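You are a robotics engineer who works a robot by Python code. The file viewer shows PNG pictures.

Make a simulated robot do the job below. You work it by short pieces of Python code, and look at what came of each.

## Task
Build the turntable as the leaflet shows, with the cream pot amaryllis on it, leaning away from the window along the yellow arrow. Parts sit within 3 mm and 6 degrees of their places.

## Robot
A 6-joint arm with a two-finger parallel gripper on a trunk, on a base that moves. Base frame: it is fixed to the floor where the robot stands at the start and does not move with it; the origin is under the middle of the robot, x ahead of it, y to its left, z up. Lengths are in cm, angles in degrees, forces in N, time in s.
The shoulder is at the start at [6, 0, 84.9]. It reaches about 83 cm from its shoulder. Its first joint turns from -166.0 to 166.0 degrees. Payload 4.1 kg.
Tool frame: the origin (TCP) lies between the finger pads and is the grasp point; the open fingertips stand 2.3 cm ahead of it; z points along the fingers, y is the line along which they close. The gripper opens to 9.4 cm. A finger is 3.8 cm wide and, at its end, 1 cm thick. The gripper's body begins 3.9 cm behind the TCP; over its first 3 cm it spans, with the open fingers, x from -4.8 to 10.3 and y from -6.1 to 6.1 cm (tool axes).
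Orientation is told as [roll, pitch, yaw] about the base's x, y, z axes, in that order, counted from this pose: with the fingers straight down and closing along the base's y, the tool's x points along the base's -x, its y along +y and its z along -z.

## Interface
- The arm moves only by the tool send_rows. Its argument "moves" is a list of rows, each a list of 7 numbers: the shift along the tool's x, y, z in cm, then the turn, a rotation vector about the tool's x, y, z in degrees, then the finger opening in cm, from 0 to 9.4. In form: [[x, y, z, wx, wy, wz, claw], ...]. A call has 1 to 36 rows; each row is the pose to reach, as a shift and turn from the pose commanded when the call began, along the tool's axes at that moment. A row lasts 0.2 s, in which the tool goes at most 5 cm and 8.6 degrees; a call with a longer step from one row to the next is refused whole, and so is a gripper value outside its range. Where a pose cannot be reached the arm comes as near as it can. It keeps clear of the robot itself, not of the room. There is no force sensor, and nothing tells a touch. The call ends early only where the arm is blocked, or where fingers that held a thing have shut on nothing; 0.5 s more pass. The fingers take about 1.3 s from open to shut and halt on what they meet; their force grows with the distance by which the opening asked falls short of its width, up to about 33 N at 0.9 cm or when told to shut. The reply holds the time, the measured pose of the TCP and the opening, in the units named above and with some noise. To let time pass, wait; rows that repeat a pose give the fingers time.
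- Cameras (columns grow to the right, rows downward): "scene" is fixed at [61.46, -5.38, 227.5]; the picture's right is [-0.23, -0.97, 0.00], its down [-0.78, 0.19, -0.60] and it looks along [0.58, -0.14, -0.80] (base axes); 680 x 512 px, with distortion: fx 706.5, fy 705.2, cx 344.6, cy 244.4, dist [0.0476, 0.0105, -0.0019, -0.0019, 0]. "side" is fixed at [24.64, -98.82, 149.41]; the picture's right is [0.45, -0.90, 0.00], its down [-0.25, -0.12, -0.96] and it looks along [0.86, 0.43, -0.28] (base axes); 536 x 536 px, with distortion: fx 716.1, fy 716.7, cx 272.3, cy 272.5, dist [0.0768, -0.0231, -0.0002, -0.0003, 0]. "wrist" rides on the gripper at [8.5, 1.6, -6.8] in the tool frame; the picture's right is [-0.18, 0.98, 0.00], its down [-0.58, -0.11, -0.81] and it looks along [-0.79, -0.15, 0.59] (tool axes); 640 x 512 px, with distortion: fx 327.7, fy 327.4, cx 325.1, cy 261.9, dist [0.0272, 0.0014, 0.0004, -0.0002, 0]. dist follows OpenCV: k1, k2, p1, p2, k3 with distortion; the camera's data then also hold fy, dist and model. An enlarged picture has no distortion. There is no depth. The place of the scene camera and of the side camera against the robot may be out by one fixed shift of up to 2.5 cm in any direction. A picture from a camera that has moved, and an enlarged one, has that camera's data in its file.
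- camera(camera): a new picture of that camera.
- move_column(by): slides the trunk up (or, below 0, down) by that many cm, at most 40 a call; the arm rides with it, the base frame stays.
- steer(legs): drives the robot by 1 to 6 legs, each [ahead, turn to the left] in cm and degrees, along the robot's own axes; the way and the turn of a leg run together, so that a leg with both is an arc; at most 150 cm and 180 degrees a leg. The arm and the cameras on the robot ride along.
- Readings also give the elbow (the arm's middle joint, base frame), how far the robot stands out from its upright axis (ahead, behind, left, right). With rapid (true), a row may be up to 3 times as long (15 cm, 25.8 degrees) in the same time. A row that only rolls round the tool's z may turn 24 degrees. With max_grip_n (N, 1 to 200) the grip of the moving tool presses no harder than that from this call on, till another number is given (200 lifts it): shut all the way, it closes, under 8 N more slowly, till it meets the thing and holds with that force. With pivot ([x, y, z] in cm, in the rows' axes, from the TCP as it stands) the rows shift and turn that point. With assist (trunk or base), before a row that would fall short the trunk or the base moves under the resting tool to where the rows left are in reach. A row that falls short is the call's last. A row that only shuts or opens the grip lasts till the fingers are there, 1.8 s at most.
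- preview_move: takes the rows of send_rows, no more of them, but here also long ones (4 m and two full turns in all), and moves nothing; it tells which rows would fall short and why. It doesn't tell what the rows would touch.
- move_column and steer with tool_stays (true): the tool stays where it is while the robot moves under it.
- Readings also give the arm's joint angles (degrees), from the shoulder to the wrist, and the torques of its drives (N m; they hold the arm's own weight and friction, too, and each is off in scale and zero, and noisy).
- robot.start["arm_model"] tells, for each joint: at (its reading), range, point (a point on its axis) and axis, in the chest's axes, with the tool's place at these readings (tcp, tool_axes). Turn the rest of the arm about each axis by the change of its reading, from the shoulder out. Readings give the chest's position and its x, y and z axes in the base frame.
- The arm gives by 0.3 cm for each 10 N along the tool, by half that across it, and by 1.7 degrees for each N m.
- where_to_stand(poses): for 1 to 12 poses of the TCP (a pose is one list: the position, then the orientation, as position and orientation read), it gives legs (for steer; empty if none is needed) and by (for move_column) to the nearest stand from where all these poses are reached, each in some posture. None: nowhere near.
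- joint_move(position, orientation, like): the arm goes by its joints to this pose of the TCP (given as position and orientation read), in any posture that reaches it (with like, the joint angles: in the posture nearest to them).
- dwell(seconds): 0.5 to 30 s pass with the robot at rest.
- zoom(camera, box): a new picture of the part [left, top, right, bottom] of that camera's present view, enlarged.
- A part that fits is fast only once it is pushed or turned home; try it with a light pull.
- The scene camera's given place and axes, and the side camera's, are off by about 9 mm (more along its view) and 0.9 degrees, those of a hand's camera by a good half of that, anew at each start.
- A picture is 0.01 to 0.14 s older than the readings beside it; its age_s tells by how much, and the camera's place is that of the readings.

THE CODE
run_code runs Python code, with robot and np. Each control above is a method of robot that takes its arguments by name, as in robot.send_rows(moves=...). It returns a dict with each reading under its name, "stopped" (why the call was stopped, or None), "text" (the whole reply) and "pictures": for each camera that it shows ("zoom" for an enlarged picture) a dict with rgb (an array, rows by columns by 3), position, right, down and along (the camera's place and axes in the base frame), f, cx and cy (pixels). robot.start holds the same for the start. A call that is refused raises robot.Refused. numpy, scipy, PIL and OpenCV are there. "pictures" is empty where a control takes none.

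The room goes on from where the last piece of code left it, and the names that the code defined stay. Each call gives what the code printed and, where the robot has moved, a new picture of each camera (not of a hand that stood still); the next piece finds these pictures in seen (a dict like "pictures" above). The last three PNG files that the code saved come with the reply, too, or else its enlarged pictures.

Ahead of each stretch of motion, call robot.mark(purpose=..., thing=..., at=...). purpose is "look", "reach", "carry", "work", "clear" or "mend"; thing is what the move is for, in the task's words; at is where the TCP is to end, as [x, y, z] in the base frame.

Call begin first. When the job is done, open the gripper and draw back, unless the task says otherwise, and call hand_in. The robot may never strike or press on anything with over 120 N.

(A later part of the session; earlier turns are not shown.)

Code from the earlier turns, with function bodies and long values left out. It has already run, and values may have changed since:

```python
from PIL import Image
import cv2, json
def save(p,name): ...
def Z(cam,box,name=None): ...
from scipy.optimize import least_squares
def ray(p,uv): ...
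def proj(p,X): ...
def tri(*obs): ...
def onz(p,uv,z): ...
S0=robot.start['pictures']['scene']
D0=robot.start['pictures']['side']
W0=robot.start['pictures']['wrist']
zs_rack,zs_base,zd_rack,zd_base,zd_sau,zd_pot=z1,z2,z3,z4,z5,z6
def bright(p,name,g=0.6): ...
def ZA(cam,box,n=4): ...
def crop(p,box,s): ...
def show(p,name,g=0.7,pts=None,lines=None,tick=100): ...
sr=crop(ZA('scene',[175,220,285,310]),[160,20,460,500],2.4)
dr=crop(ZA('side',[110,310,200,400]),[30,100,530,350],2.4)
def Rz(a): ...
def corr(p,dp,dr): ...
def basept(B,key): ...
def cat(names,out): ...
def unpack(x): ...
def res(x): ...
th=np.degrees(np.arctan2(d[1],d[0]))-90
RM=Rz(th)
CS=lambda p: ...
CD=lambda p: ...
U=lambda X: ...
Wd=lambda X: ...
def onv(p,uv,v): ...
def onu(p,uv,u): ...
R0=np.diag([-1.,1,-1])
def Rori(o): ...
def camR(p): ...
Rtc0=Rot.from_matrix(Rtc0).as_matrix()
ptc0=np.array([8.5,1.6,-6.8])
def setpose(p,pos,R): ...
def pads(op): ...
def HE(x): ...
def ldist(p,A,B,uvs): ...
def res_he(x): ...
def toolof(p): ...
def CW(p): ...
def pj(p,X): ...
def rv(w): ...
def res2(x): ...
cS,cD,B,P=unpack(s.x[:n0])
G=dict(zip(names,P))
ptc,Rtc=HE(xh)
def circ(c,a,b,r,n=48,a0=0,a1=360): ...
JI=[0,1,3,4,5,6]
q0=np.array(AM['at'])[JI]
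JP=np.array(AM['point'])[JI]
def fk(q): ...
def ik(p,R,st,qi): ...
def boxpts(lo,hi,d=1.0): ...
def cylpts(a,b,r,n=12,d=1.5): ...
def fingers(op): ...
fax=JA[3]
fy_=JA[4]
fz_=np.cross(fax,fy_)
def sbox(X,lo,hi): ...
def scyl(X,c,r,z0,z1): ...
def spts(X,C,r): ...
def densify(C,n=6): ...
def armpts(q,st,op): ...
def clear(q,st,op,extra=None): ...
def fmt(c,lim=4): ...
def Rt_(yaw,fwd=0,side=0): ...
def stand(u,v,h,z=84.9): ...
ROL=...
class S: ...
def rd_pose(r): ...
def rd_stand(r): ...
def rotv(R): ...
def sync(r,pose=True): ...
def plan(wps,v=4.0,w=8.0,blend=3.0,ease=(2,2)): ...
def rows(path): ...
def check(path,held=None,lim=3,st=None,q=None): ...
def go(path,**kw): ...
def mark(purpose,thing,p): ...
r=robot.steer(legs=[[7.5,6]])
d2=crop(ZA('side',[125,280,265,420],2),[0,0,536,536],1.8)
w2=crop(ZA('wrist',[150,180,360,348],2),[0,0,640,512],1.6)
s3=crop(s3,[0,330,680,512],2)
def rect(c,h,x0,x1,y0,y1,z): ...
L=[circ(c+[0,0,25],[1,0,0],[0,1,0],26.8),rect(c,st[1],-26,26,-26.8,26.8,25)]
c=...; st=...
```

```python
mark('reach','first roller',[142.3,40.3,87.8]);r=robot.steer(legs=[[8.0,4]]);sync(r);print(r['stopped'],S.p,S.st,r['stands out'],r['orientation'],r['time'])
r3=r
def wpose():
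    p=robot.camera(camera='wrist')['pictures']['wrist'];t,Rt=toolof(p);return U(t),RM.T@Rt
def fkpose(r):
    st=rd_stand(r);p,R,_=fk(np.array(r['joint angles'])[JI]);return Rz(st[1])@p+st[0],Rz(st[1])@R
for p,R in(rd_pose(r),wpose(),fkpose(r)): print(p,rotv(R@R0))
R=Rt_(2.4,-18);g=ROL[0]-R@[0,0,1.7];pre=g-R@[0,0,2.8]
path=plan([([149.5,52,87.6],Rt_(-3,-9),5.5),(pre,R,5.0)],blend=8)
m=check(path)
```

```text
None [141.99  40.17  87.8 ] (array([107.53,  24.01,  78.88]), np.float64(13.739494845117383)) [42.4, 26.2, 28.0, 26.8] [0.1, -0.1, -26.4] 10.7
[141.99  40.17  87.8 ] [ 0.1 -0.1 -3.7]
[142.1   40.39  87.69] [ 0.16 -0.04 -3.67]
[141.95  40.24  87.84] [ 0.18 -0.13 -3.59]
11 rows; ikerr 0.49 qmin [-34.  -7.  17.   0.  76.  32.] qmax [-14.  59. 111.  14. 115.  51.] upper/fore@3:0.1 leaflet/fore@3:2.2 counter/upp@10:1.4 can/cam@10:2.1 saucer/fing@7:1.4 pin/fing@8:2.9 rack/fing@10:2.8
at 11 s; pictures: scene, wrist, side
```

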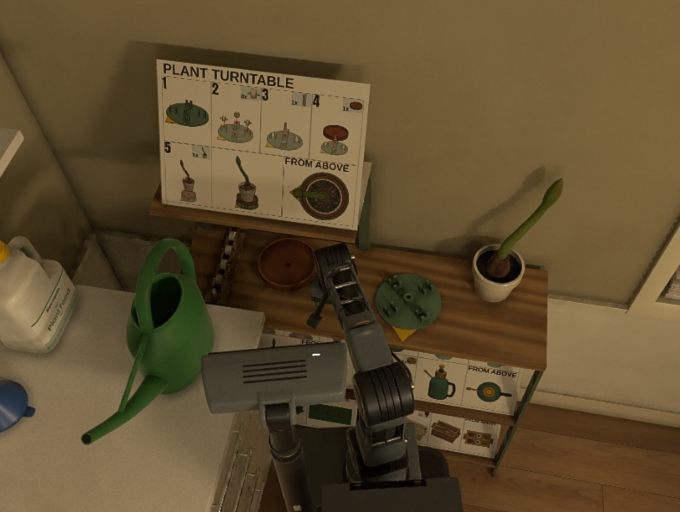

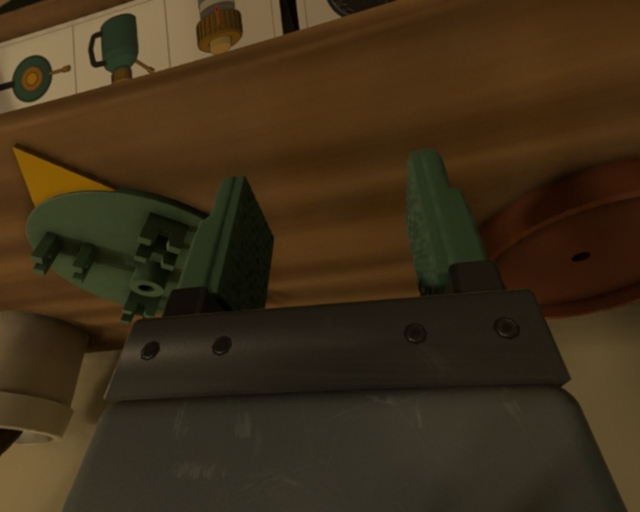

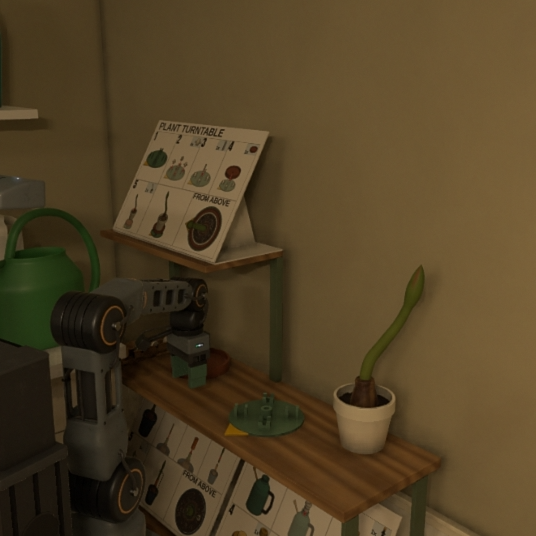

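```python
from scipy.ndimage import map_coordinates, gaussian_filter
def toU(p):
    q=dict(p)
    for k in['position','right','down','along']: q[k]=U(p[k])
    return q
class Model:
    def __init__(s): s.P=[];s.T=[];s.sol=[];s.sil=[]
    def seg(s,a,b,d=0.12):
        a=np.array(a,float);b=np.array(b,float);L=np.linalg.norm(b-a);n=max(1,int(L/d))
        for t in (np.arange(n)+.5)/n*0.8+0.1: s.P.append(a+(b-a)*t);s.T.append((b-a)/L)
    def ring(s,c,ax,r,d=0.12):
        z=np.array(ax,float);x=np.cross(z,[.3,.5,.81]);x/=np.linalg.norm(x);y=np.cross(z,x)
        for t in np.linspace(0,2*np.pi,max(20,int(2*np.pi*r/d)),endpoint=False):
            s.P.append(np.array(c)+r*(np.cos(t)*x+np.sin(t)*y));s.T.append(-np.sin(t)*x+np.cos(t)*y)
    def box(s,lo,hi,R=np.eye(3)): s.sol.append(lambda X:sbox(X@R,lo,hi))
    def cyl(s,a,b,r,sil=True,r2=None,ri=None):
        a=np.array(a,float);b=np.array(b,float);L=np.linalg.norm(b-a);z=(b-a)/L;r2=r if r2 is None else r2
        def f(X):
            h=(X-a)@z;rr=np.linalg.norm(X-a-np.outer(h,z),axis=1);d=np.maximum(rr-(r+(r2-r)*h/L),np.abs(h-L/2)-L/2)
            return d if ri is None else np.maximum(d,ri-rr)
        s.sol.append(f)
        if sil:s.sil.append((a,b,r,r2))
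    def edges(s,cam):
        P=list(s.P);T=list(s.T)
        for a,b,r,r2 in s.sil:
            L=np.linalg.norm(b-a);z=(b-a)/L;d=cam-a;hz=d@z;d=d-z*hz;D=np.linalg.norm(d);re=r+(r2-r)*hz/L
            if D<=abs(re):continue
            x=d/D;y=np.cross(z,x);ca=re/D;sa=np.sqrt(1-ca*ca)
            for sg in(-1,1):
                o=ca*x+sg*sa*y;m=Model();m.seg(a+r*o,b+r2*o,0.08 if L<4 else .25);P+=m.P;T+=m.T
        return np.array(P),np.array(T)
def Mgrip(op):
    m=Model()
    for sg in(-1,1):
        y=sorted([sg*(op/2-.03),sg*(op/2+1.1)]);m.box([-2,y[0],0],[2,y[1],2.38]);y=sorted([sg*(op/2-.03),sg*(op/2+1.55)]);m.box([-2.1,y[0],-5.5],[2.1,y[1],0.4])
    m.box([-2.8,-4.9,-9],[2.8,4.9,-3.8]);m.cyl([0,0,-8.8],[0,0,-21],4.2,False);return m
BD=dict(rm=5.37,gi=0.78,go=1.37,w=1.18,h=2.07,sb=1.06,sw=0.35,cw=0.49,cz=1.7,hr=1.18,hh=1.78,hi=0.54,R=7.87)
def Mbase(D=BD,forks=range(4)):
    m=Model();g=D
    for k in forks:
        R=Rz(90*k)
        prof=[(-g['w'],0),(-g['w'],g['h']),(-g['cw'],g['h']),(-g['sw'],g['cz']),(-g['sw'],g['sb']),(g['sw'],g['sb']),(g['sw'],g['cz']),(g['cw'],g['h']),(g['w'],g['h']),(g['w'],0)]
        for ra,rb in[(g['rm']-g['go'],g['rm']-g['gi']),(g['rm']+g['gi'],g['rm']+g['go'])]:
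            for i,(y,z) in enumerate(prof):
                y2,z2=prof[(i+1)%10]
                for r_ in(ra,rb): m.seg(R@[r_,y,z],R@[r_,y2,z2],d=np.hypot(y2-y,z2-z)/([10,4,2,4,4,4,2,4,10,10][i]+.5))
                if i not in(3,6): m.seg(R@[ra,y,z],R@[rb,y,z],d=(rb-ra)/3.5)
            m.box([ra,-g['w'],0],[rb,g['w'],g['sb']],R)
            for sg in(-1,1):
                y=sorted([sg*g['sw'],sg*g['w']]);m.box([ra,y[0],0],[rb,y[1],g['cz']+.1],R);y=sorted([sg*(g['cw']-.04),sg*g['w']]);m.box([ra,y[0],0],[rb,y[1],g['h']],R)
    m.ring([0,0,g['hh']],[0,0,1],g['hr'],g['hr']/9.03);m.ring([0,0,g['hh']],[0,0,1],g['hi'],g['hi']/6.03);m.ring([0,0,0],[0,0,1],g['hr'],g['hr']/5.03);m.cyl([0,0,0],[0,0,g['hh']],g['hr'],False)
    m.ring([0,0,-0.02],[0,0,1],g['R'],g['R']/25.03);m.cyl([0,0,-.7],[0,0,-0.02],g['R'],False)
    return m
def visible(X,cam,occ):
    d=cam-X;L=np.linalg.norm(d,axis=1,keepdims=True);d=d/L
    ts=np.r_[np.arange(0.06,4,0.08),np.arange(4,min(30,L.min()-1.5),0.25)]
    Y=(X[:,None]+d[:,None]*ts[None,:,None]).reshape(-1,3);hid=np.zeros(len(Y),bool)
    for m,t,R in occ:
        Yl=(Y-t)@R
        for f in m.sol: hid|=f(Yl)<-0.012
    return ~hid.reshape(len(X),-1).any(1)
def grads(p,sig=1.5):
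    if p.get('_sig')!=(sig,id(p['rgb'])):
        a=np.log(p['rgb'].astype(np.float32)+12)
        p['_g']=(gaussian_filter(a,(sig,sig,0),order=(0,1,0)),gaussian_filter(a,(sig,sig,0),order=(1,0,0)));p['_sig']=(sig,id(p['rgb']))
    return p['_g']
def gmag(p,uv,n):
    gx,gy=grads(p);co=[uv[...,1],uv[...,0]]
    return np.sqrt(sum((map_coordinates(gx[...,c],co,order=1)*n[...,0]+map_coordinates(gy[...,c],co,order=1)*n[...,1])**2 for c in range(3)))
def vis_edges(p,m,t,R,occ):
    P,T=m.edges((p['position']-t)@R);X=P@R.T+t;ok=((X-p['position'])@p['along'])>1
    uv=pj(p,X);H,W=p['rgb'].shape[:2];ok&=(uv>6).all(1)&(uv[:,0]<W-6)&(uv[:,1]<H-6)
    idx=np.where(ok)[0]
    if len(idx): idx=idx[visible(X[idx],p['position'],[(m,t,R)]+list(occ))]
    return P[idx],T[idx],idx
def normals(p,X,T):
    uv=pj(p,X);d=pj(p,X+T*1e-3)-uv;d/=np.linalg.norm(d,axis=1,keepdims=True);return uv,np.stack([-d[:,1],d[:,0]],1)
def match(p,X,T,rad,shift=np.zeros(2)):
    uv,n=normals(p,X,T);uv=uv+shift;o=np.arange(-rad,rad+.01,0.25)
    g=gmag(p,uv[:,None]+o[None,:,None]*n[:,None],n[:,None])
    pk=np.zeros_like(g,bool);pk[:,1:-1]=(g[:,1:-1]>=g[:,:-2])&(g[:,1:-1]>g[:,2:])
    sc=np.where(pk,np.sqrt(g)*np.exp(-.5*(o/(0.7*rad))**2),0);j=sc.argmax(1);gm=g[np.arange(len(g)),j]*(sc.max(1)>0)
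    return uv+o[j,None]*n,n,np.clip((gm-0.008)/0.03,0,1)
def gshift(p,X,T,rad):
    uv,n=normals(p,X,T);o=np.arange(-rad,rad+1,2.);O=np.stack(np.meshgrid(o,o),-1).reshape(-1,2)
    g=np.minimum(gmag(p,uv[None]+O[:,None],n[None]),0.06).sum(1);return O[g.argmax()]
def fit(pics,m,t,R,occ=(),sp=(.3,.3,.3),sr_=(.2,.2,1.),rad=24,verbose=True):
    """pose of model m; priors in frame axes"""
    t=np.array(t,float);x=np.zeros(6);pose=lambda x:(t+x[:3],rv(x[3:])@R)
    for it,rd in enumerate([7,5,4,3]):
        tt,RR=pose(x);M=[]
        if it<2: E=[vis_edges(p,m,tt,RR,occ) for p in pics]
        for p,(P,T,idx) in zip(pics,E):
            if len(P)<5:continue
            X=P@RR.T+tt;sh_=gshift(p,X,T@RR.T,rad) if it==0 and rad else np.zeros(2)
            M.append((p,P,*match(p,X,T@RR.T,rd,sh_),idx))
        def f(x):
            tt,RR=pose(x);r=np.concatenate([((pj(p,P@RR.T+tt)-uv)*n).sum(1)*w for p,P,uv,n,w,_ in M]);c=30 if it==0 else 1.
            return np.r_[x[:3]/sp,x[3:]/sr_,np.sign(r)*np.sqrt(2*c*c*(np.sqrt(1+(r/c)**2)-1))/3]
        s=least_squares(f,x);x=s.x
    if verbose: print('fit n',[len(a[1]) for a in M],'rms',round(3*np.sqrt(np.mean(s.fun[6:]**2)),2),'dx',x.round(3).tolist(),'sd',np.sqrt(np.diag(np.linalg.inv(s.jac.T@s.jac))).round(2))
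    fit.M=M;return pose(x)
def showfit(p,name,items,occ=(),s=1.5,g=0.55):
    H,W=p['rgb'].shape[:2];q=crop(p,[0,0,W,H],s);show(q,name,g);a=np.array(Image.open(name))
    for i,(m,t,R) in enumerate(items):
        P,T,_=vis_edges(q,m,t,R,list(occ)+[o for j,o in enumerate(items) if j!=i])
        if len(P):
            for uv in pj(q,P@R.T+t): cv2.circle(a,tuple(int(v) for v in np.round(uv*16)),14,[(0,255,255),(255,0,255),(0,0,255)][i%3],-1,cv2.LINE_AA,4)
    Image.fromarray(a).save(name)
def wcam(p,t=None,R=None):
    t=S.p if t is None else t;R=S.R if R is None else R;return setpose(p,t+R@ptc,R@Rtc)
def look(cam,X,size,n=3):
    """zoom on room point X, about size cm across; returns picture in room axes"""
    base={'wrist':wcam(W0),'scene':toU(CS(S0)),'side':toU(CD(D0))}[cam];H,W=base['rgb'].shape[:2]
    uv=proj(base,np.array(X,float))[0];hw=max(base['f']*size/2/((X-base['position'])@base['along']),W/12);hw=min(hw,W/2);hh=hw*H/W
    cx=np.clip(uv[0],hw,W-hw);cy=np.clip(uv[1],hh,H-hh)
    p=ZA(cam,[int(round(a)) for a in(cx-hw,cy-hh,cx+hw,cy+hh)],n);raw=dict(p)
    q={'wrist':wcam,'scene':lambda p:toU(CS(p)),'side':lambda p:toU(CD(p))}[cam](p);q['raw']=raw;q['cam']=cam;return q
ps=[rd_pose(r3),wpose(),fkpose(r3)];S.p=np.mean([a[0] for a in ps],0);S.R=Rt_(-3.65)
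tB=U(B[:3]);RB=Rz(B[3]-th);print(tB,B[3]-th)
mB=Mbase()
wb3=look('wrist',tB+[0,0,1],14);sb3=look('scene',tB+[0,0,1],22);db3=look('side',tB+[0,0,1],19)
tw,Rw=wpose();wb3=wcam(wb3,S.p,Rw)
oc=[(Mgrip(5.95),S.p,Rw)]
a=fit([wb3],mB,tB,RB,oc,sr_=(1,1,1));showfit(wb3,'a.png',[(mB,*a)],oc,2)
b=fit([sb3,db3],mB,tB,RB,sr_=(1,1,1));showfit(db3,'b.png',[(mB,*b)],s=2)
```

```text
[150.27  24.11  80.78] 225.31882148376084
fit n [585] rms 0.78 dx [0.016, -0.08, -0.117, -0.081, 0.075, -0.109] sd [0.03 0.03 0.02 0.12 0.12 0.05]
fit n [1045, 968] rms 0.73 dx [-0.01, 0.018, 0.004, 0.102, -0.158, -0.025] sd [0.01 0.01 0.01 0.1  0.09 0.06]
at 11 s; pictures: a.png, b.png
```

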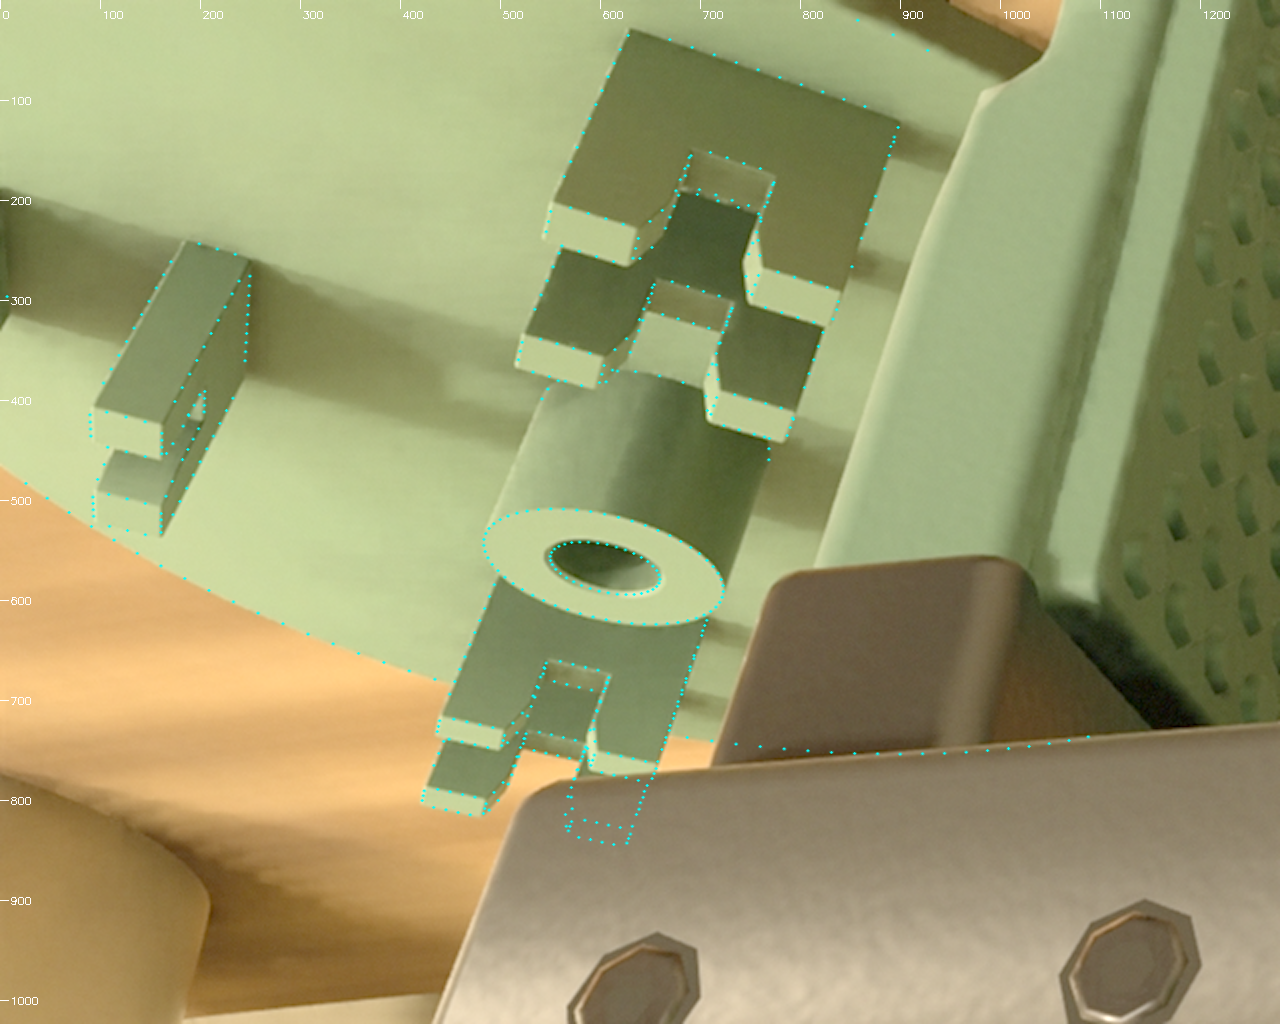

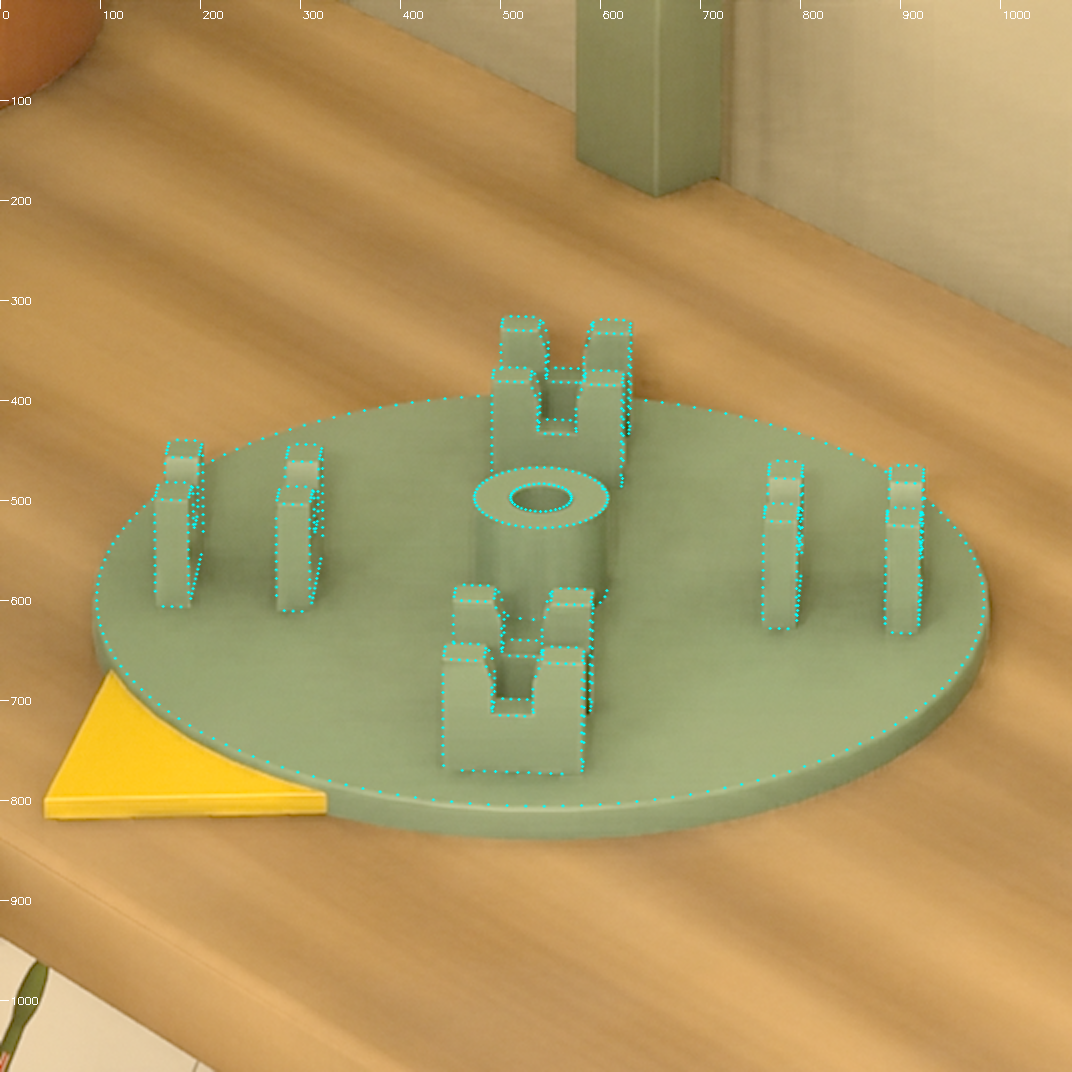

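```python
def _edges(s,cam):
    P=list(s.P);T=list(s.T)
    for a,b,r,r2 in s.sil:
        L=np.linalg.norm(b-a);z=(b-a)/L;d=cam-a;hz=d@z;d=d-z*hz;D=np.linalg.norm(d);re=r+(r2-r)*hz/L
        x=d/D;y=np.cross(z,x);ca=np.clip(re/D,-.999,.999);sa=np.sqrt(1-ca*ca)
        for sg in(-1,1):
            o=ca*x+sg*sa*y;m=Model();m.segn(a+r*o,b+r2*o,14);P+=m.P;T+=m.T
    return np.array(P),np.array(T)
Model.edges=_edges
Model.segn=lambda s,a,b,n:s.seg(a,b,np.linalg.norm(np.array(b,float)-a)/(n+.5))
Model.ringn=lambda s,c,ax,r,n:s.ring(c,ax,r,2*np.pi*r/(n+.5))
def Mgrip(op):
    m=Model()
    for sg in(-1,1):
        y=sorted([sg*(op/2-.03),sg*(op/2+1.1)]);m.box([-2,y[0],0],[2,y[1],2.38]);y=sorted([sg*(op/2-.03),sg*(op/2+1.55)]);m.box([-2.1,y[0],-5.5],[2.1,y[1],0.4])
    m.box([-2.8,-4.9,-9],[2.9,4.9,-3.6]);m.cyl([0,0,-8.8],[0,0,-21],4.2,False);return m
def fitdims(pics,build,D,keys,t,R,occ=(),sp=(.3,.3,.3),sr_=(.01,.01,1.),rads=(7,5,4,3),sd=.3):
    t=np.array(t,float);x=np.zeros(6+len(keys));pose=lambda x:(t+x[:3],rv(x[3:6])@R)
    DD=lambda x:{**D,**{k:D[k]+v for k,v in zip(keys,x[6:])}}
    for it,rd in enumerate(rads):
        tt,RR=pose(x);m=build(DD(x));M=[]
        for p in pics:
            P,T,idx=vis_edges(p,m,tt,RR,occ);M.append((p,idx,*match(p,P@RR.T+tt,T@RR.T,rd)))
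        def f(x):
            tt,RR=pose(x);m=build(DD(x))
            r=np.concatenate([((pj(p,m.edges((p['position']-tt)@RR)[0][idx]@RR.T+tt)-uv)*n).sum(1)*w for p,idx,uv,n,w in M]);c=3 if it==0 else 1.
            return np.r_[x[:3]/sp,x[3:6]/sr_,x[6:]/sd,np.sign(r)*np.sqrt(2*c*c*(np.sqrt(1+(r/c)**2)-1))/3]
        s=least_squares(f,x,max_nfev=12);x=s.x
    print('rms',round(3*np.sqrt(np.mean(s.fun[len(x):]**2)),2),pose(x)[0].round(3).tolist(),rotv(pose(x)[1]),{k:round(float(v),3) for k,v in DD(x).items()})
    return DD(x),*pose(x)
RD=dict(R=1.18,hw=0.69,ch=0.08,ar=0.28,al=1.63,sp=4.48,gi=0.79,go=1.38,top=0.43,pz=-1.44,x0=-2.3,x1=15.55,pw=2.7,px0=-6.1,px1=15.8)
def addroller(m,g,c):
    c=np.array(c,float);y=np.array([0,1.,0])
    m.cyl(c-y*(g['hw']-g['ch']),c+y*(g['hw']-g['ch']),g['R']);m.cyl(c-y*g['hw'],c+y*g['hw'],g['R']-g['ch'],False)
    for sg in(-1,1):
        m.ringn(c+sg*y*g['hw'],y,g['R']-g['ch'],60);m.ringn(c+sg*y*(g['hw']-g['ch']),y,g['R'],60)
        m.cyl(c+sg*y*g['hw'],c+sg*y*g['al'],g['ar']);m.ringn(c+sg*y*g['al'],y,g['ar'],24)
def Mroller(g=None):
    m=Model();addroller(m,g or RD,[0,0,0]);return m
def Mrack(g=None,rollers=range(4)):
    g=g or RD;m=Model()
    for k in rollers: addroller(m,g,[k*g['sp'],0,0])
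    xs=[g['x0']]+[v for k in range(4) for v in(k*g['sp']-.5,k*g['sp']+.5)]+[g['x1']]
    for sg in(-1,1):
        y=sorted([sg*g['gi'],sg*g['go']]);m.box([g['x0'],y[0],g['pz']],[g['x1'],y[1],-.3])
        for a,b in zip(xs[::2],xs[1::2]):
            m.box([a,y[0],g['pz']],[b,y[1],g['top']])
            for yy in y:m.segn([a,yy,g['top']],[b,yy,g['top']],14)
            for xx in(a,b):m.segn([xx,y[0],g['top']],[xx,y[1],g['top']],4)
        m.segn([g['x0'],y[0],g['pz']],[g['x0'],y[1],g['pz']],4)
        for yy in y:
            for xx in(g['x0'],g['x1']):m.segn([xx,yy,g['pz']],[xx,yy,g['top']],8)
        m.segn([g['px0'],sg*g['pw'],g['pz']],[g['px1'],sg*g['pw'],g['pz']],40)
    m.segn([g['px0'],-g['pw'],g['pz']],[g['px0'],g['pw'],g['pz']],15)
    return m
srU=toU(CS(zs_rack));drU=toU(CD(zd_rack))
def down(p,s):
    q=dict(p);q['rgb']=cv2.resize(p['rgb'].astype(np.float32),None,fx=s,fy=s,interpolation=cv2.INTER_AREA);q['f']=p['f']*s;q['cx']=(p['cx']+.5)*s-.5;q['cy']=(p['cy']+.5)*s-.5;return q
srU=toU(CS(down(sr,.5)));drU=toU(CD(down(dr,.5)))
RD,tK,RK=fitdims([srU,drU],Mrack,RD,list(RD),ROL[0],Rz(2.4),rads=(4,3,2.5))
showfit(srU,'a.png',[(Mrack(),tK,RK)],s=2.2);showfit(drU,'b.png',[(Mrack(),tK,RK)],s=2.2)
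pp=crop(look('scene',np.array([143,70.4,83]),5,8),[260,176,420,336],5);show(pp,'c.png',0.6)
```

```text
rms 0.59 [147.439, 70.635, 82.241] [-0.   -0.    2.32] {'R': 1.203, 'hw': 0.609, 'ch': 0.008, 'ar': 0.292, 'al': 1.603, 'sp': 4.482, 'gi': 0.768, 'go': 1.366, 'top': 0.377, 'pz': -1.434, 'x0': -2.27, 'x1': 15.639, 'pw': 2.672, 'px0': -6.08, 'px1': 15.8}
at 11 s; pictures: a.png, b.png, c.png
```

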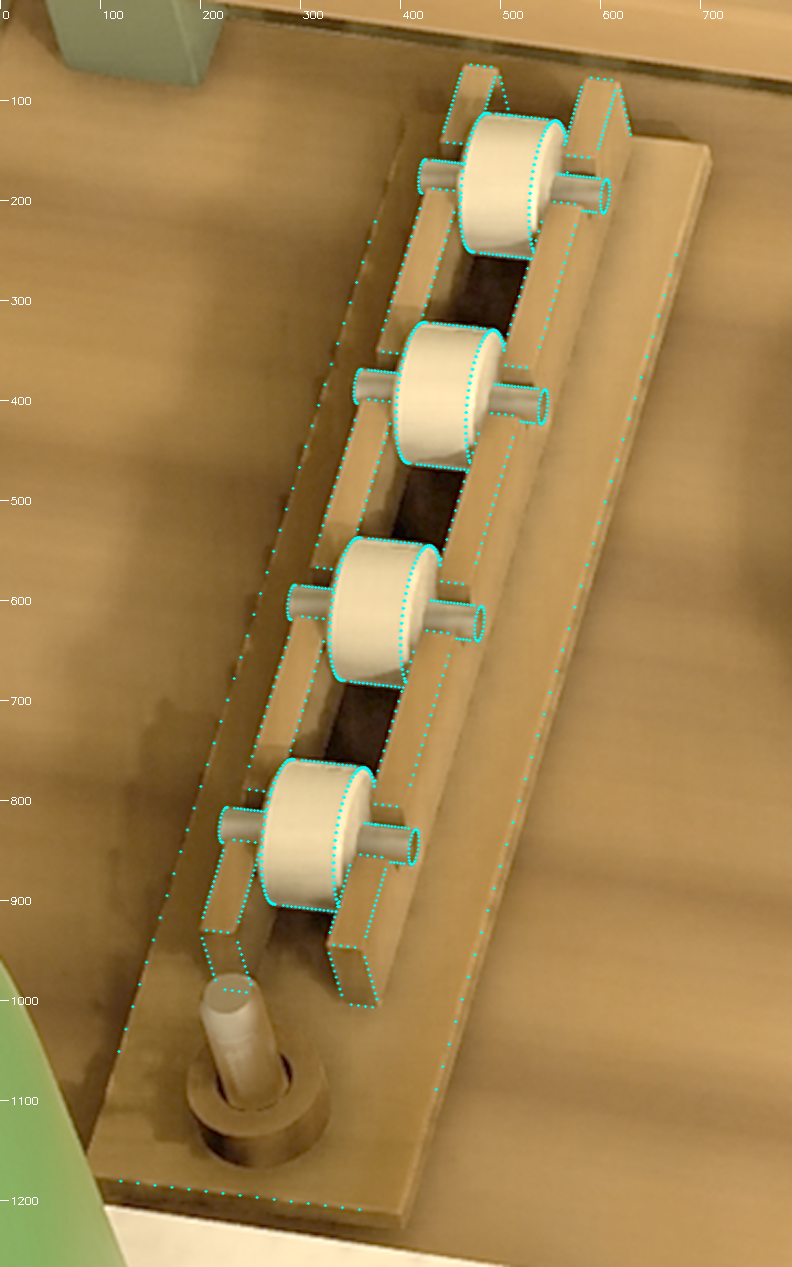

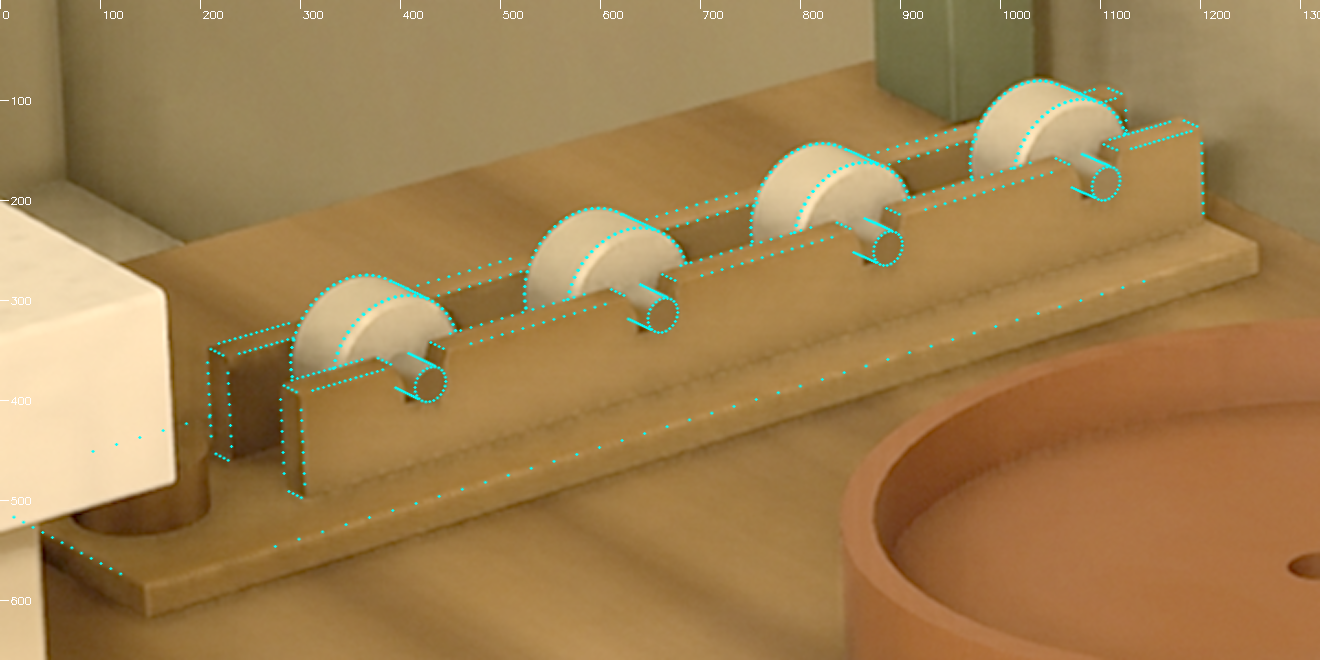

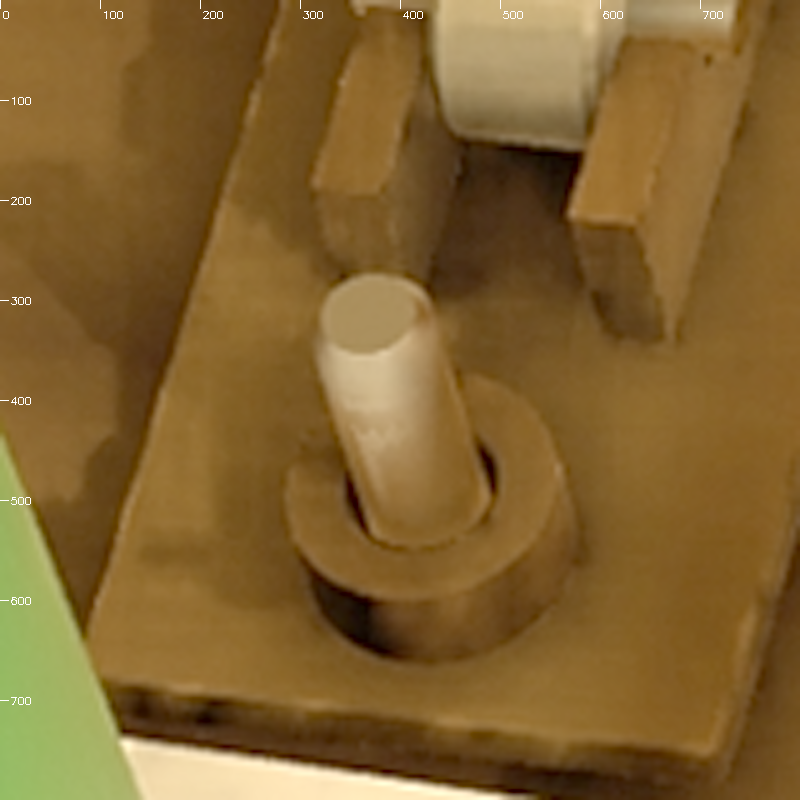

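```python
RD['hw']=0.64;RD['ch']=0.06
ROL=[tK+RK@[k*RD['sp'],0,0] for k in range(4)];KY=2.32
for dz in(0,2,3.5):
  st=(S.st[0]+[0,0,dz],S.st[1]);print('trunk',dz)
  for c,yaw,f,xo in[(ROL[0],0,-10,.6),(ROL[0],0,-13,.5),(ROL[0],0,-16,.3),(ROL[0],180,0,0),(ROL[1],0,2,0),(ROL[2],0,15,.3),(ROL[3],0,25,.7)]:
    R=Rt_(KY+yaw,f);p=c-R@[xo,0,1.7];qi=q0 if yaw==0 else q0-[0,0,0,0,0,170]
    q,e=ik(p,R,st,qi);print(yaw,f,q.round(0),round(e,2),fmt(clear(q,st,4.5),3))
    q,e=ik(p-R@[0,0,2.6],R,st,qi);print('     up',q.round(0),round(e,2),fmt(clear(q,st,4.5),3))
  for v in(36,44,52,60):
    q,e=ik([147,v,86.6],Rt_(0),st,q0);print(' transit',v,fmt(clear(q,st,4.5),3))
```

```text
trunk 0
0 -10 [-36.  48.  41.   7.  97.  48.] 0.0 shelf/fing:1.2 can/cam:2.3 rack/fing:0.4
     up [-36.  51.  31.   8. 105.  49.] 0.0 upper/fore:2.9 can/cam:1.5 rack/fing:2.9
0 -13 [-36.  50.  38.  10. 101.  48.] 0.0 shelf/fing:1.1 can/cam:2.5 rack/fing:0.3
     up [-35.  56.  23.  10. 110.  49.] 0.0 counter/upp:2.1 can/cam:1.9 rack/fing:2.8
0 -16 [-35.  52.  34.  12. 104.  48.] 0.0 shelf/fing:1.0 can/cam:2.7 rack/fing:0.2
     up [-35.  60.  15.  13. 115.  50.] 0.19 counter/upp:1.0 can/cam:2.2 rack/fing:2.6
180 0 [ -39.   40.   55.   -0.   86. -129.] 0.0 shelf/fing:1.6 pin/fing:2.9 rack/fing:0.8
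     up [ -39.   40.   49.   -0.   90. -129.] 0.0 upper/fore:2.9 pin/fing:2.9
0 2 [-36.  48.  41.  -1.  90.  48.] 0.0 shelf/fing:1.5 rack/fing:0.7
     up [-36.  49.  33.  -1.  96.  48.] 0.0 upper/fore:2.8
0 15 [-36.  48.  41. -11.  81.  48.] 0.0 shelf/fing:1.2 pin/cam:2.9 rack/fing:0.4
     up [-37.  48.  37. -11.  85.  48.] 0.0 upper/fore:2.8 rack/fing:2.9
0 25 [-35.  53.  35. -18.  76.  48.] 0.0 shelf/fing:1.2 wall/fing:2.9 pin/cam:2.8 rack/fing:0.3
     up [-36.  51.  33. -18.  78.  48.] 0.0 rack/fing:2.7
 transit 36 upper/fore:1.8
 transit 44 upper/fore:1.1 saucer/fing:3.0
 transit 52 upper/fore:1.0 counter/cam:2.8 saucer/fing:1.4
 transit 60 upper/fore:1.3 counter/cam:2.5 saucer/fing:1.4
trunk 2
0 -10 [-36.  47.  46.   7.  94.  48.] 0.0 shelf/fing:1.2 can/cam:2.3 rack/fing:0.4
     up [-36.  49.  38.   7. 100.  48.] 0.0 upper/fore:2.9 can/cam:1.5 rack/fing:2.9
0 -13 [-36.  49.  43.  10.  97.  48.] 0.0 shelf/fing:1.1 can/cam:2.5 rack/fing:0.3
     up [-35.  52.  33.  10. 104.  48.] 0.0 can/cam:1.9 rack/fing:2.8
0 -16 [-35.  51.  39.  12. 100.  48.] 0.0 shelf/fing:1.0 can/cam:2.7 rack/fing:0.2
     up [-35.  56.  27.  12. 108.  49.] 0.0 can/cam:2.3 rack/fing:2.7
180 0 [ -39.   40.   58.   -0.   82. -129.] 0.0 shelf/fing:1.6 pin/fing:2.9 rack/fing:0.8
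     up [ -39.   40.   53.   -0.   87. -129.] 0.0 upper/fore:2.3 pin/fing:2.9
0 2 [-36.  47.  46.  -1.  86.  48.] 0.0 shelf/fing:1.5 rack/fing:0.7
     up [-36.  48.  40.  -1.  91.  48.] 0.0 upper/fore:2.8
0 15 [-36.  48.  45. -11.  77.  49.] 0.0 shelf/fing:1.2 pin/cam:2.9 rack/fing:0.4
     up [-37.  47.  42. -11.  81.  49.] 0.0 upper/fore:2.8 rack/fing:2.9
0 25 [-35.  52.  40. -19.  72.  50.] 0.0 shelf/fing:1.2 wall/fing:2.9 pin/cam:2.8 rack/fing:0.3
     up [-36.  50.  40. -19.  74.  50.] 0.0 rack/fing:2.7
 transit 36 upper/fore:1.6
 transit 44 upper/fore:0.7 leaflet/fore:2.9 saucer/fing:3.0
 transit 52 upper/fore:0.5 leaflet/fore:2.8 counter/cam:2.8 saucer/fing:1.4
 transit 60 upper/fore:0.7 leaflet/fore:2.9 counter/cam:2.5 saucer/fing:1.4
trunk 3.5
0 -10 [-36.  47.  49.   7.  91.  47.] 0.0 shelf/fing:1.2 can/cam:2.3 rack/fing:0.4
     up [-36.  49.  42.   7.  96.  48.] 0.0 upper/fore:2.9 can/cam:1.5 rack/fing:2.9
0 -13 [-36.  49.  46.  10.  94.  47.] 0.0 shelf/fing:1.1 can/cam:2.5 rack/fing:0.3
     up [-35.  51.  37.  10. 100.  48.] 0.0 can/cam:1.9 rack/fing:2.8
0 -16 [-35.  51.  43.  12.  97.  47.] 0.0 shelf/fing:1.0 can/cam:2.7 rack/fing:0.2
     up [-35.  54.  33.  12. 104.  48.] 0.0 can/cam:2.3 rack/fing:2.7
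180 0 [ -39.   40.   60.   -0.   80. -129.] 0.0 shelf/fing:1.6 pin/fing:2.9 rack/fing:0.8
     up [ -39.   40.   56.   -0.   84. -129.] 0.0 upper/fore:1.8 pin/fing:2.9
0 2 [-36.  47.  49.  -1.  83.  48.] 0.0 shelf/fing:1.5 rack/fing:0.7
     up [-36.  47.  44.  -1.  88.  48.] 0.0 upper/fore:2.7
0 15 [-36.  48.  48. -11.  74.  50.] 0.0 shelf/fing:1.2 pin/cam:2.9 rack/fing:0.4
     up [-37.  46.  46. -11.  78.  49.] 0.0 upper/fore:2.4 rack/fing:2.9
0 25 [-35.  51.  43. -19.  69.  51.] 0.0 shelf/fing:1.2 wall/fing:2.9 pin/cam:2.8 rack/fing:0.3
     up [-36.  49.  43. -19.  71.  51.] 0.0 rack/fing:2.7
 transit 36 upper/fore:1.3
 transit 44 upper/fore:0.4 leaflet/fore:2.7 saucer/fing:3.0
 transit 52 upper/fore:0.1 leaflet/fore:2.5 counter/cam:2.8 saucer/fing:1.4
 transit 60 upper/fore:0.4 leaflet/fore:2.6 counter/cam:2.5 saucer/fing:1.4
at 11 s; pictures: none, as the robot has not moved
```

```python
d3=look('side',S.p+[-6,-3,13],38,2);s4=look('scene',S.p+[-6,-3,13],40,2)
def dots(p,name,X,s=1.8):
    H,W=p['rgb'].shape[:2];q=crop(p,[0,0,W,H],s);show(q,name,.5);a=np.array(Image.open(name))
    for uv in pj(q,X): cv2.circle(a,tuple(int(v) for v in np.round(uv*16)),12,(0,255,255),-1,cv2.LINE_AA,4)
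    Image.fromarray(a).save(name)
A=armpts(S.q,S.st,6);dots(d3,'a.png',np.vstack([A['fore'],A['cam']]));dots(s4,'b.png',np.vstack([A['cam']]),1.5)
R=Rt_(KY,-11);g=ROL[0]-R@[.6,0,1.7];pre=g-R@[0,0,2.5]
for wp in[[([146.5,52,86.6],Rt_(0,2),5.5)],[([145.5,52,86.3],Rt_(3,0),5.5),([147.6,62,86.3],Rt_(3,-7),5.2)]]:
    path=plan(wp+[(pre,R,5.0)],blend=8);m=check(path)
```

```text
10 rows; ikerr 0.0 qmin [-36.  -7.  29.  -1.  74.  32.] qmax [-15.  53. 112.   8. 106.  49.] upper/fore@4:1.1 counter/cam@3:2.2 can/cam@7:1.6 saucer/fing@6:1.0 pin/fing@7:2.5 rack/fing@9:2.8
10 rows; ikerr 0.0 qmin [-36.  -7.  29.  -0.  75.  32.] qmax [-15.  53. 112.   8. 106.  49.] upper/fore@4:1.3 counter/cam@3:2.1 can/cam@8:1.7 saucer/fing@6:0.9 pin/fing@7:2.4 rack/fing@9:2.8
at 11 s; pictures: a.png, b.png
```

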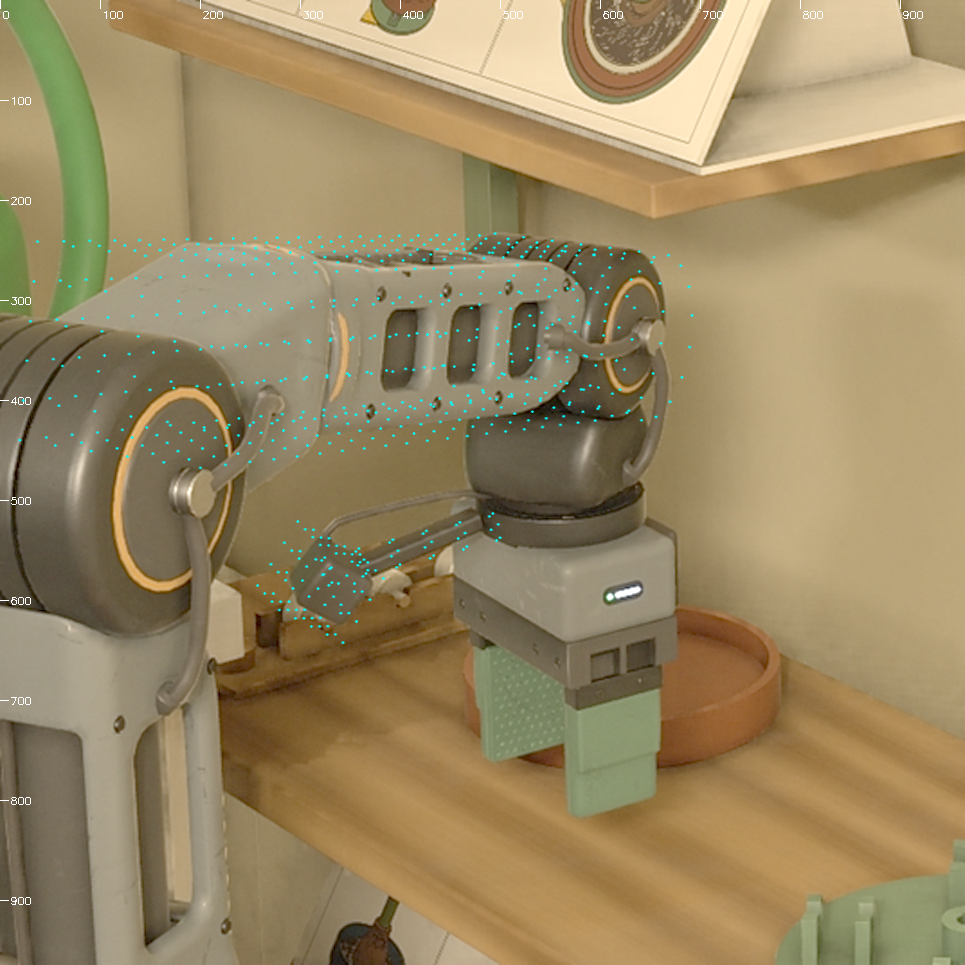

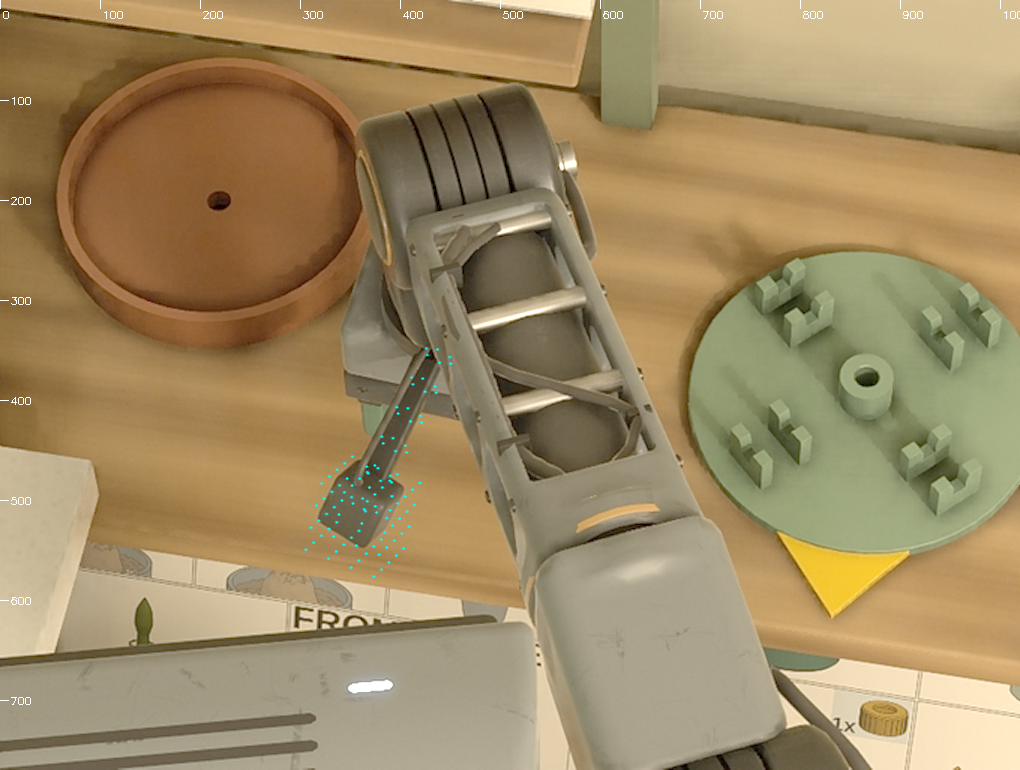

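```python
camcube=np.vstack([boxpts([-1.4,-1.4,-2.7],[1.4,1.4,0.0])@Rtc0.T+ptc0+[.1,0,0],cylpts([3,.5,-9.5],[9.5,1.7,-8.3],0.6,6)])
forep=np.vstack([boxpts([-28,-3.4,-3.0],[-3,3.4,3.0],1.5)@np.stack([fax,fy_,fz_])+JP[4],cylpts(JP[4]-4.3*fy_,JP[4]+3.6*fy_,3.35,16)])
bodyp=np.vstack([boxpts([-2.8,-4.9,-8.8],[2.8,4.9,-3.9]),boxpts([-4.8,-3.5,-9],[-2.8,3.5,-5.2]),cylpts([0,0,-8.8],[0,0,-15],3.7)])
path=plan([([145.5,52,86.4],Rt_(2,0),5.5),([147.6,62,86.5],Rt_(2.3,-7),5.0),(pre+[0,0,.1],R,4.8)],blend=8,v=3.6);m=check(path)
print(robot.preview_move(moves=rows(path))['text'])
mark('reach','first roller',g);r=go(path)
def view(X,size,n=3):
    tw,Rw=wpose();p=look('wrist',np.array(X,float),size,n);return wcam(p,S.p,Rw),Rw
def seerack(k,rollers):
    p,Rw=view(ROL[k]+[-1,0,0],11);oc=[(Mgrip(S.r['opening']),S.p,Rw)];m=Mrack(RD,rollers)
    t,R=fit([p],m,tK,RK,oc,sr_=(.3,.3,.5));showfit(p,'a.png',[(m,t,R)],oc,1.7)
    print('tool rot err',rotv(Rw@S.R.T),'campos err',wpose()[0]-S.p);seerack.p=p
    return t+R@[k*RD['sp'],0,0],R
c1,Rr=seerack(0,range(4));wk1=seerack.p;print(c1,rotv(Rr))
```

```text
11 rows; ikerr 0.0 qmin [-36.  -7.  28.  -0.  75.  32.] qmax [-15.  53. 112.   8. 106.  49.] upper/fore@5:1.5 counter/cam@4:1.9 can/cam@8:2.6 saucer/fing@7:1.0 pin/fing@8:2.5 rack/fing@10:2.9
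every row is in reach
t 13.3 stopped None at [148.84  70.65  86.54] err [ 0.01 -0.04  0.19] [ 0.4  -0.18  0.11] open 4.94 q [-35.7  52.2  28.9   8.4 105.9  48.8] chest [107.49  24.02  78.88] tq [-0.28, -20.36, 0.02, -6.7, 0.26, 0.01, -0.09]
fit n [667] rms 0.9 dx [-0.019, 0.08, -0.396, 0.202, 0.137, -0.136] sd [0.01 0.   0.03 0.18 0.2  0.08]
tool rot err [ 0.38 -0.17  0.03] campos err [0.1  0.08 0.15]
[147.42  70.72  81.85] [0.2  0.13 2.18]
at 13 s; pictures: scene, wrist, side, a.png
```

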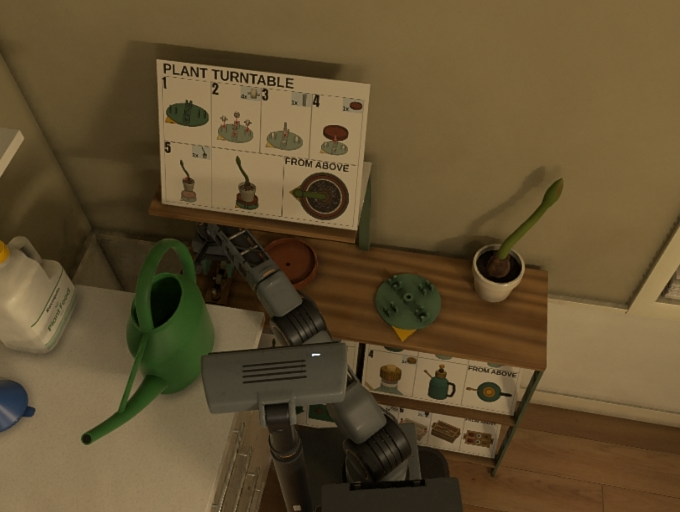

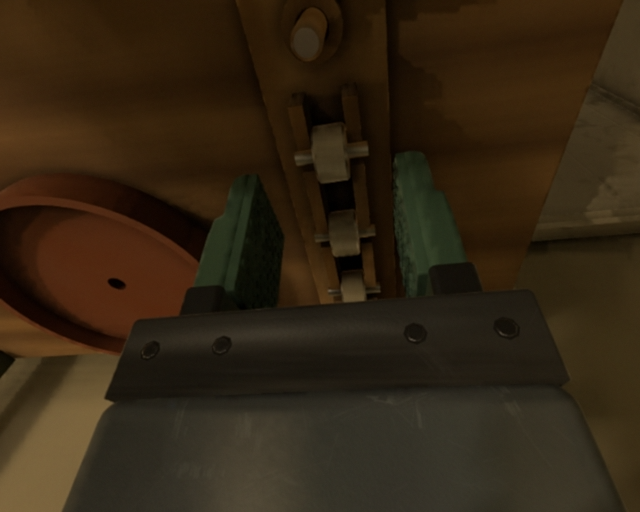

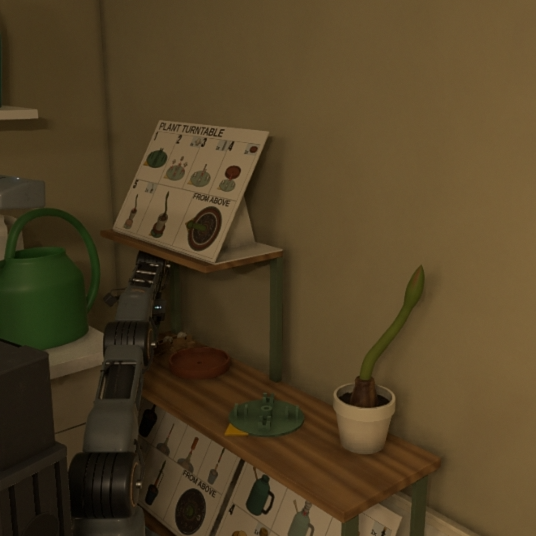

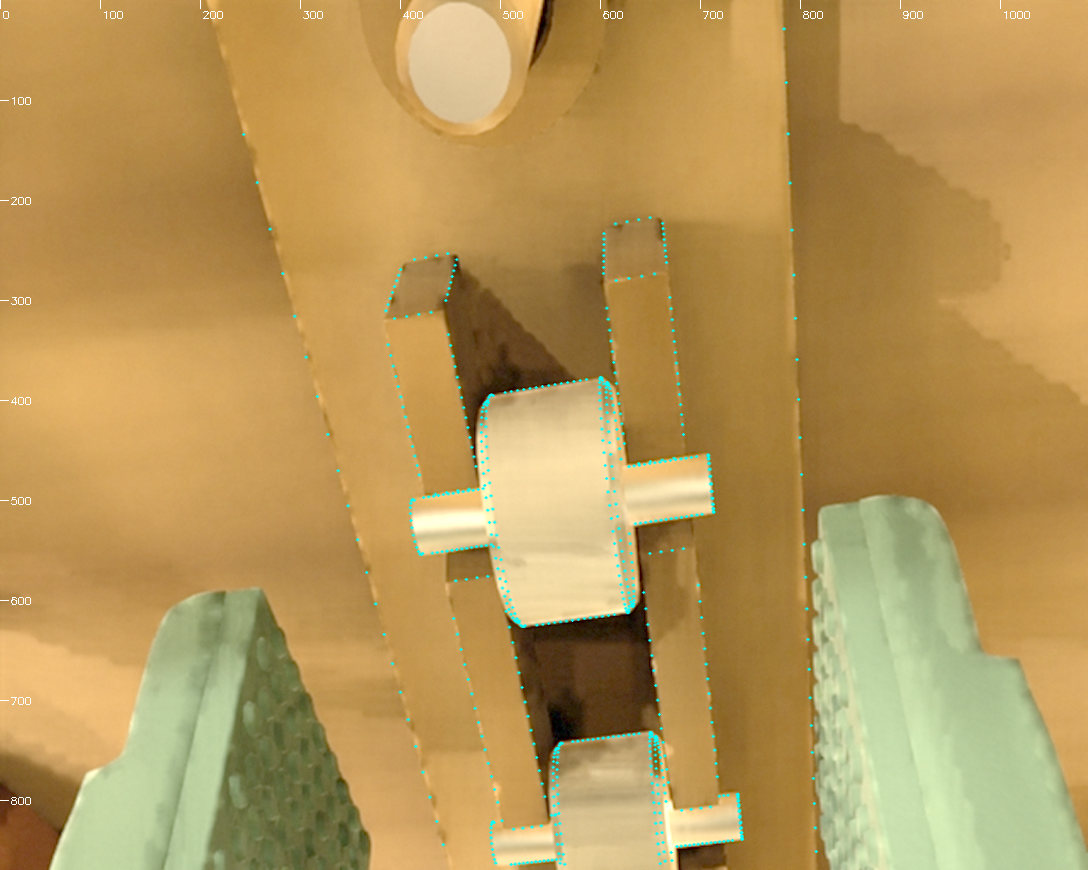

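```python
wpin1,_=view([143,70.5,82],5);wsau1,_=view([155.2,55.3,81],22);wk1_pose=(S.p.copy(),wpose())
R=Rt_(KY-.1,-11);g=c1+[0,-0.02,0.03]-R@[.6,0,1.7]
path=plan([(g,R,4.2)],v=1.2);r=go(path)
def seeroller(X,R,extra=(),name='a.png',size=6,sp=(.3,.3,.3),sr_=(1,1,1)):
    p,Rw=view(X,size);oc=[(Mgrip(S.r['opening']),S.p,Rw)]+list(extra);m=Mroller()
    t,RR=fit([p],m,X,R,oc,sp=sp,sr_=sr_);showfit(p,name,[(m,t,RR)],oc,1.5)
    print('roller in tool',(Rw.T@(t-S.p)).round(3).tolist(),'axis',(Rw.T@RR[:,1]).round(3).tolist());seeroller.p=p
    return Rw.T@(t-S.p),Rw.T@RR
tK0=tK.copy();tK=tK0+[0,.08,-.35]
c1b,Rr=seerack(0,range(4));print(c1b,'in tool',wpose()[1].T@(c1b-S.p),wpose()[1].T@Rr[:,1]*57.3)
```

```text
t 14.6 stopped None at [148.23  70.64  83.58] err [-0.1  -0.09  0.15] [ 0.3  -0.09  0.23] open 4.23 q [-36.1  48.4  40.8   8.2  97.9  48. ] chest [107.5   24.02  78.88] tq [-0.38, -20.03, -0.17, -7.02, 0.22, 0.06, -0.08]
fit n [609] rms 0.89 dx [-0.057, -0.004, -0.012, 0.043, 0.099, -0.154] sd [0.02 0.   0.02 0.2  0.19 0.09]
tool rot err [ 0.26 -0.11  0.17] campos err [0.15 0.17 0.06]
[147.38  70.71  81.88] in tool [0.64 0.01 1.7 ] [-0.26 57.3   0.17]
at 15 s; pictures: scene, wrist, side, a.png
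```

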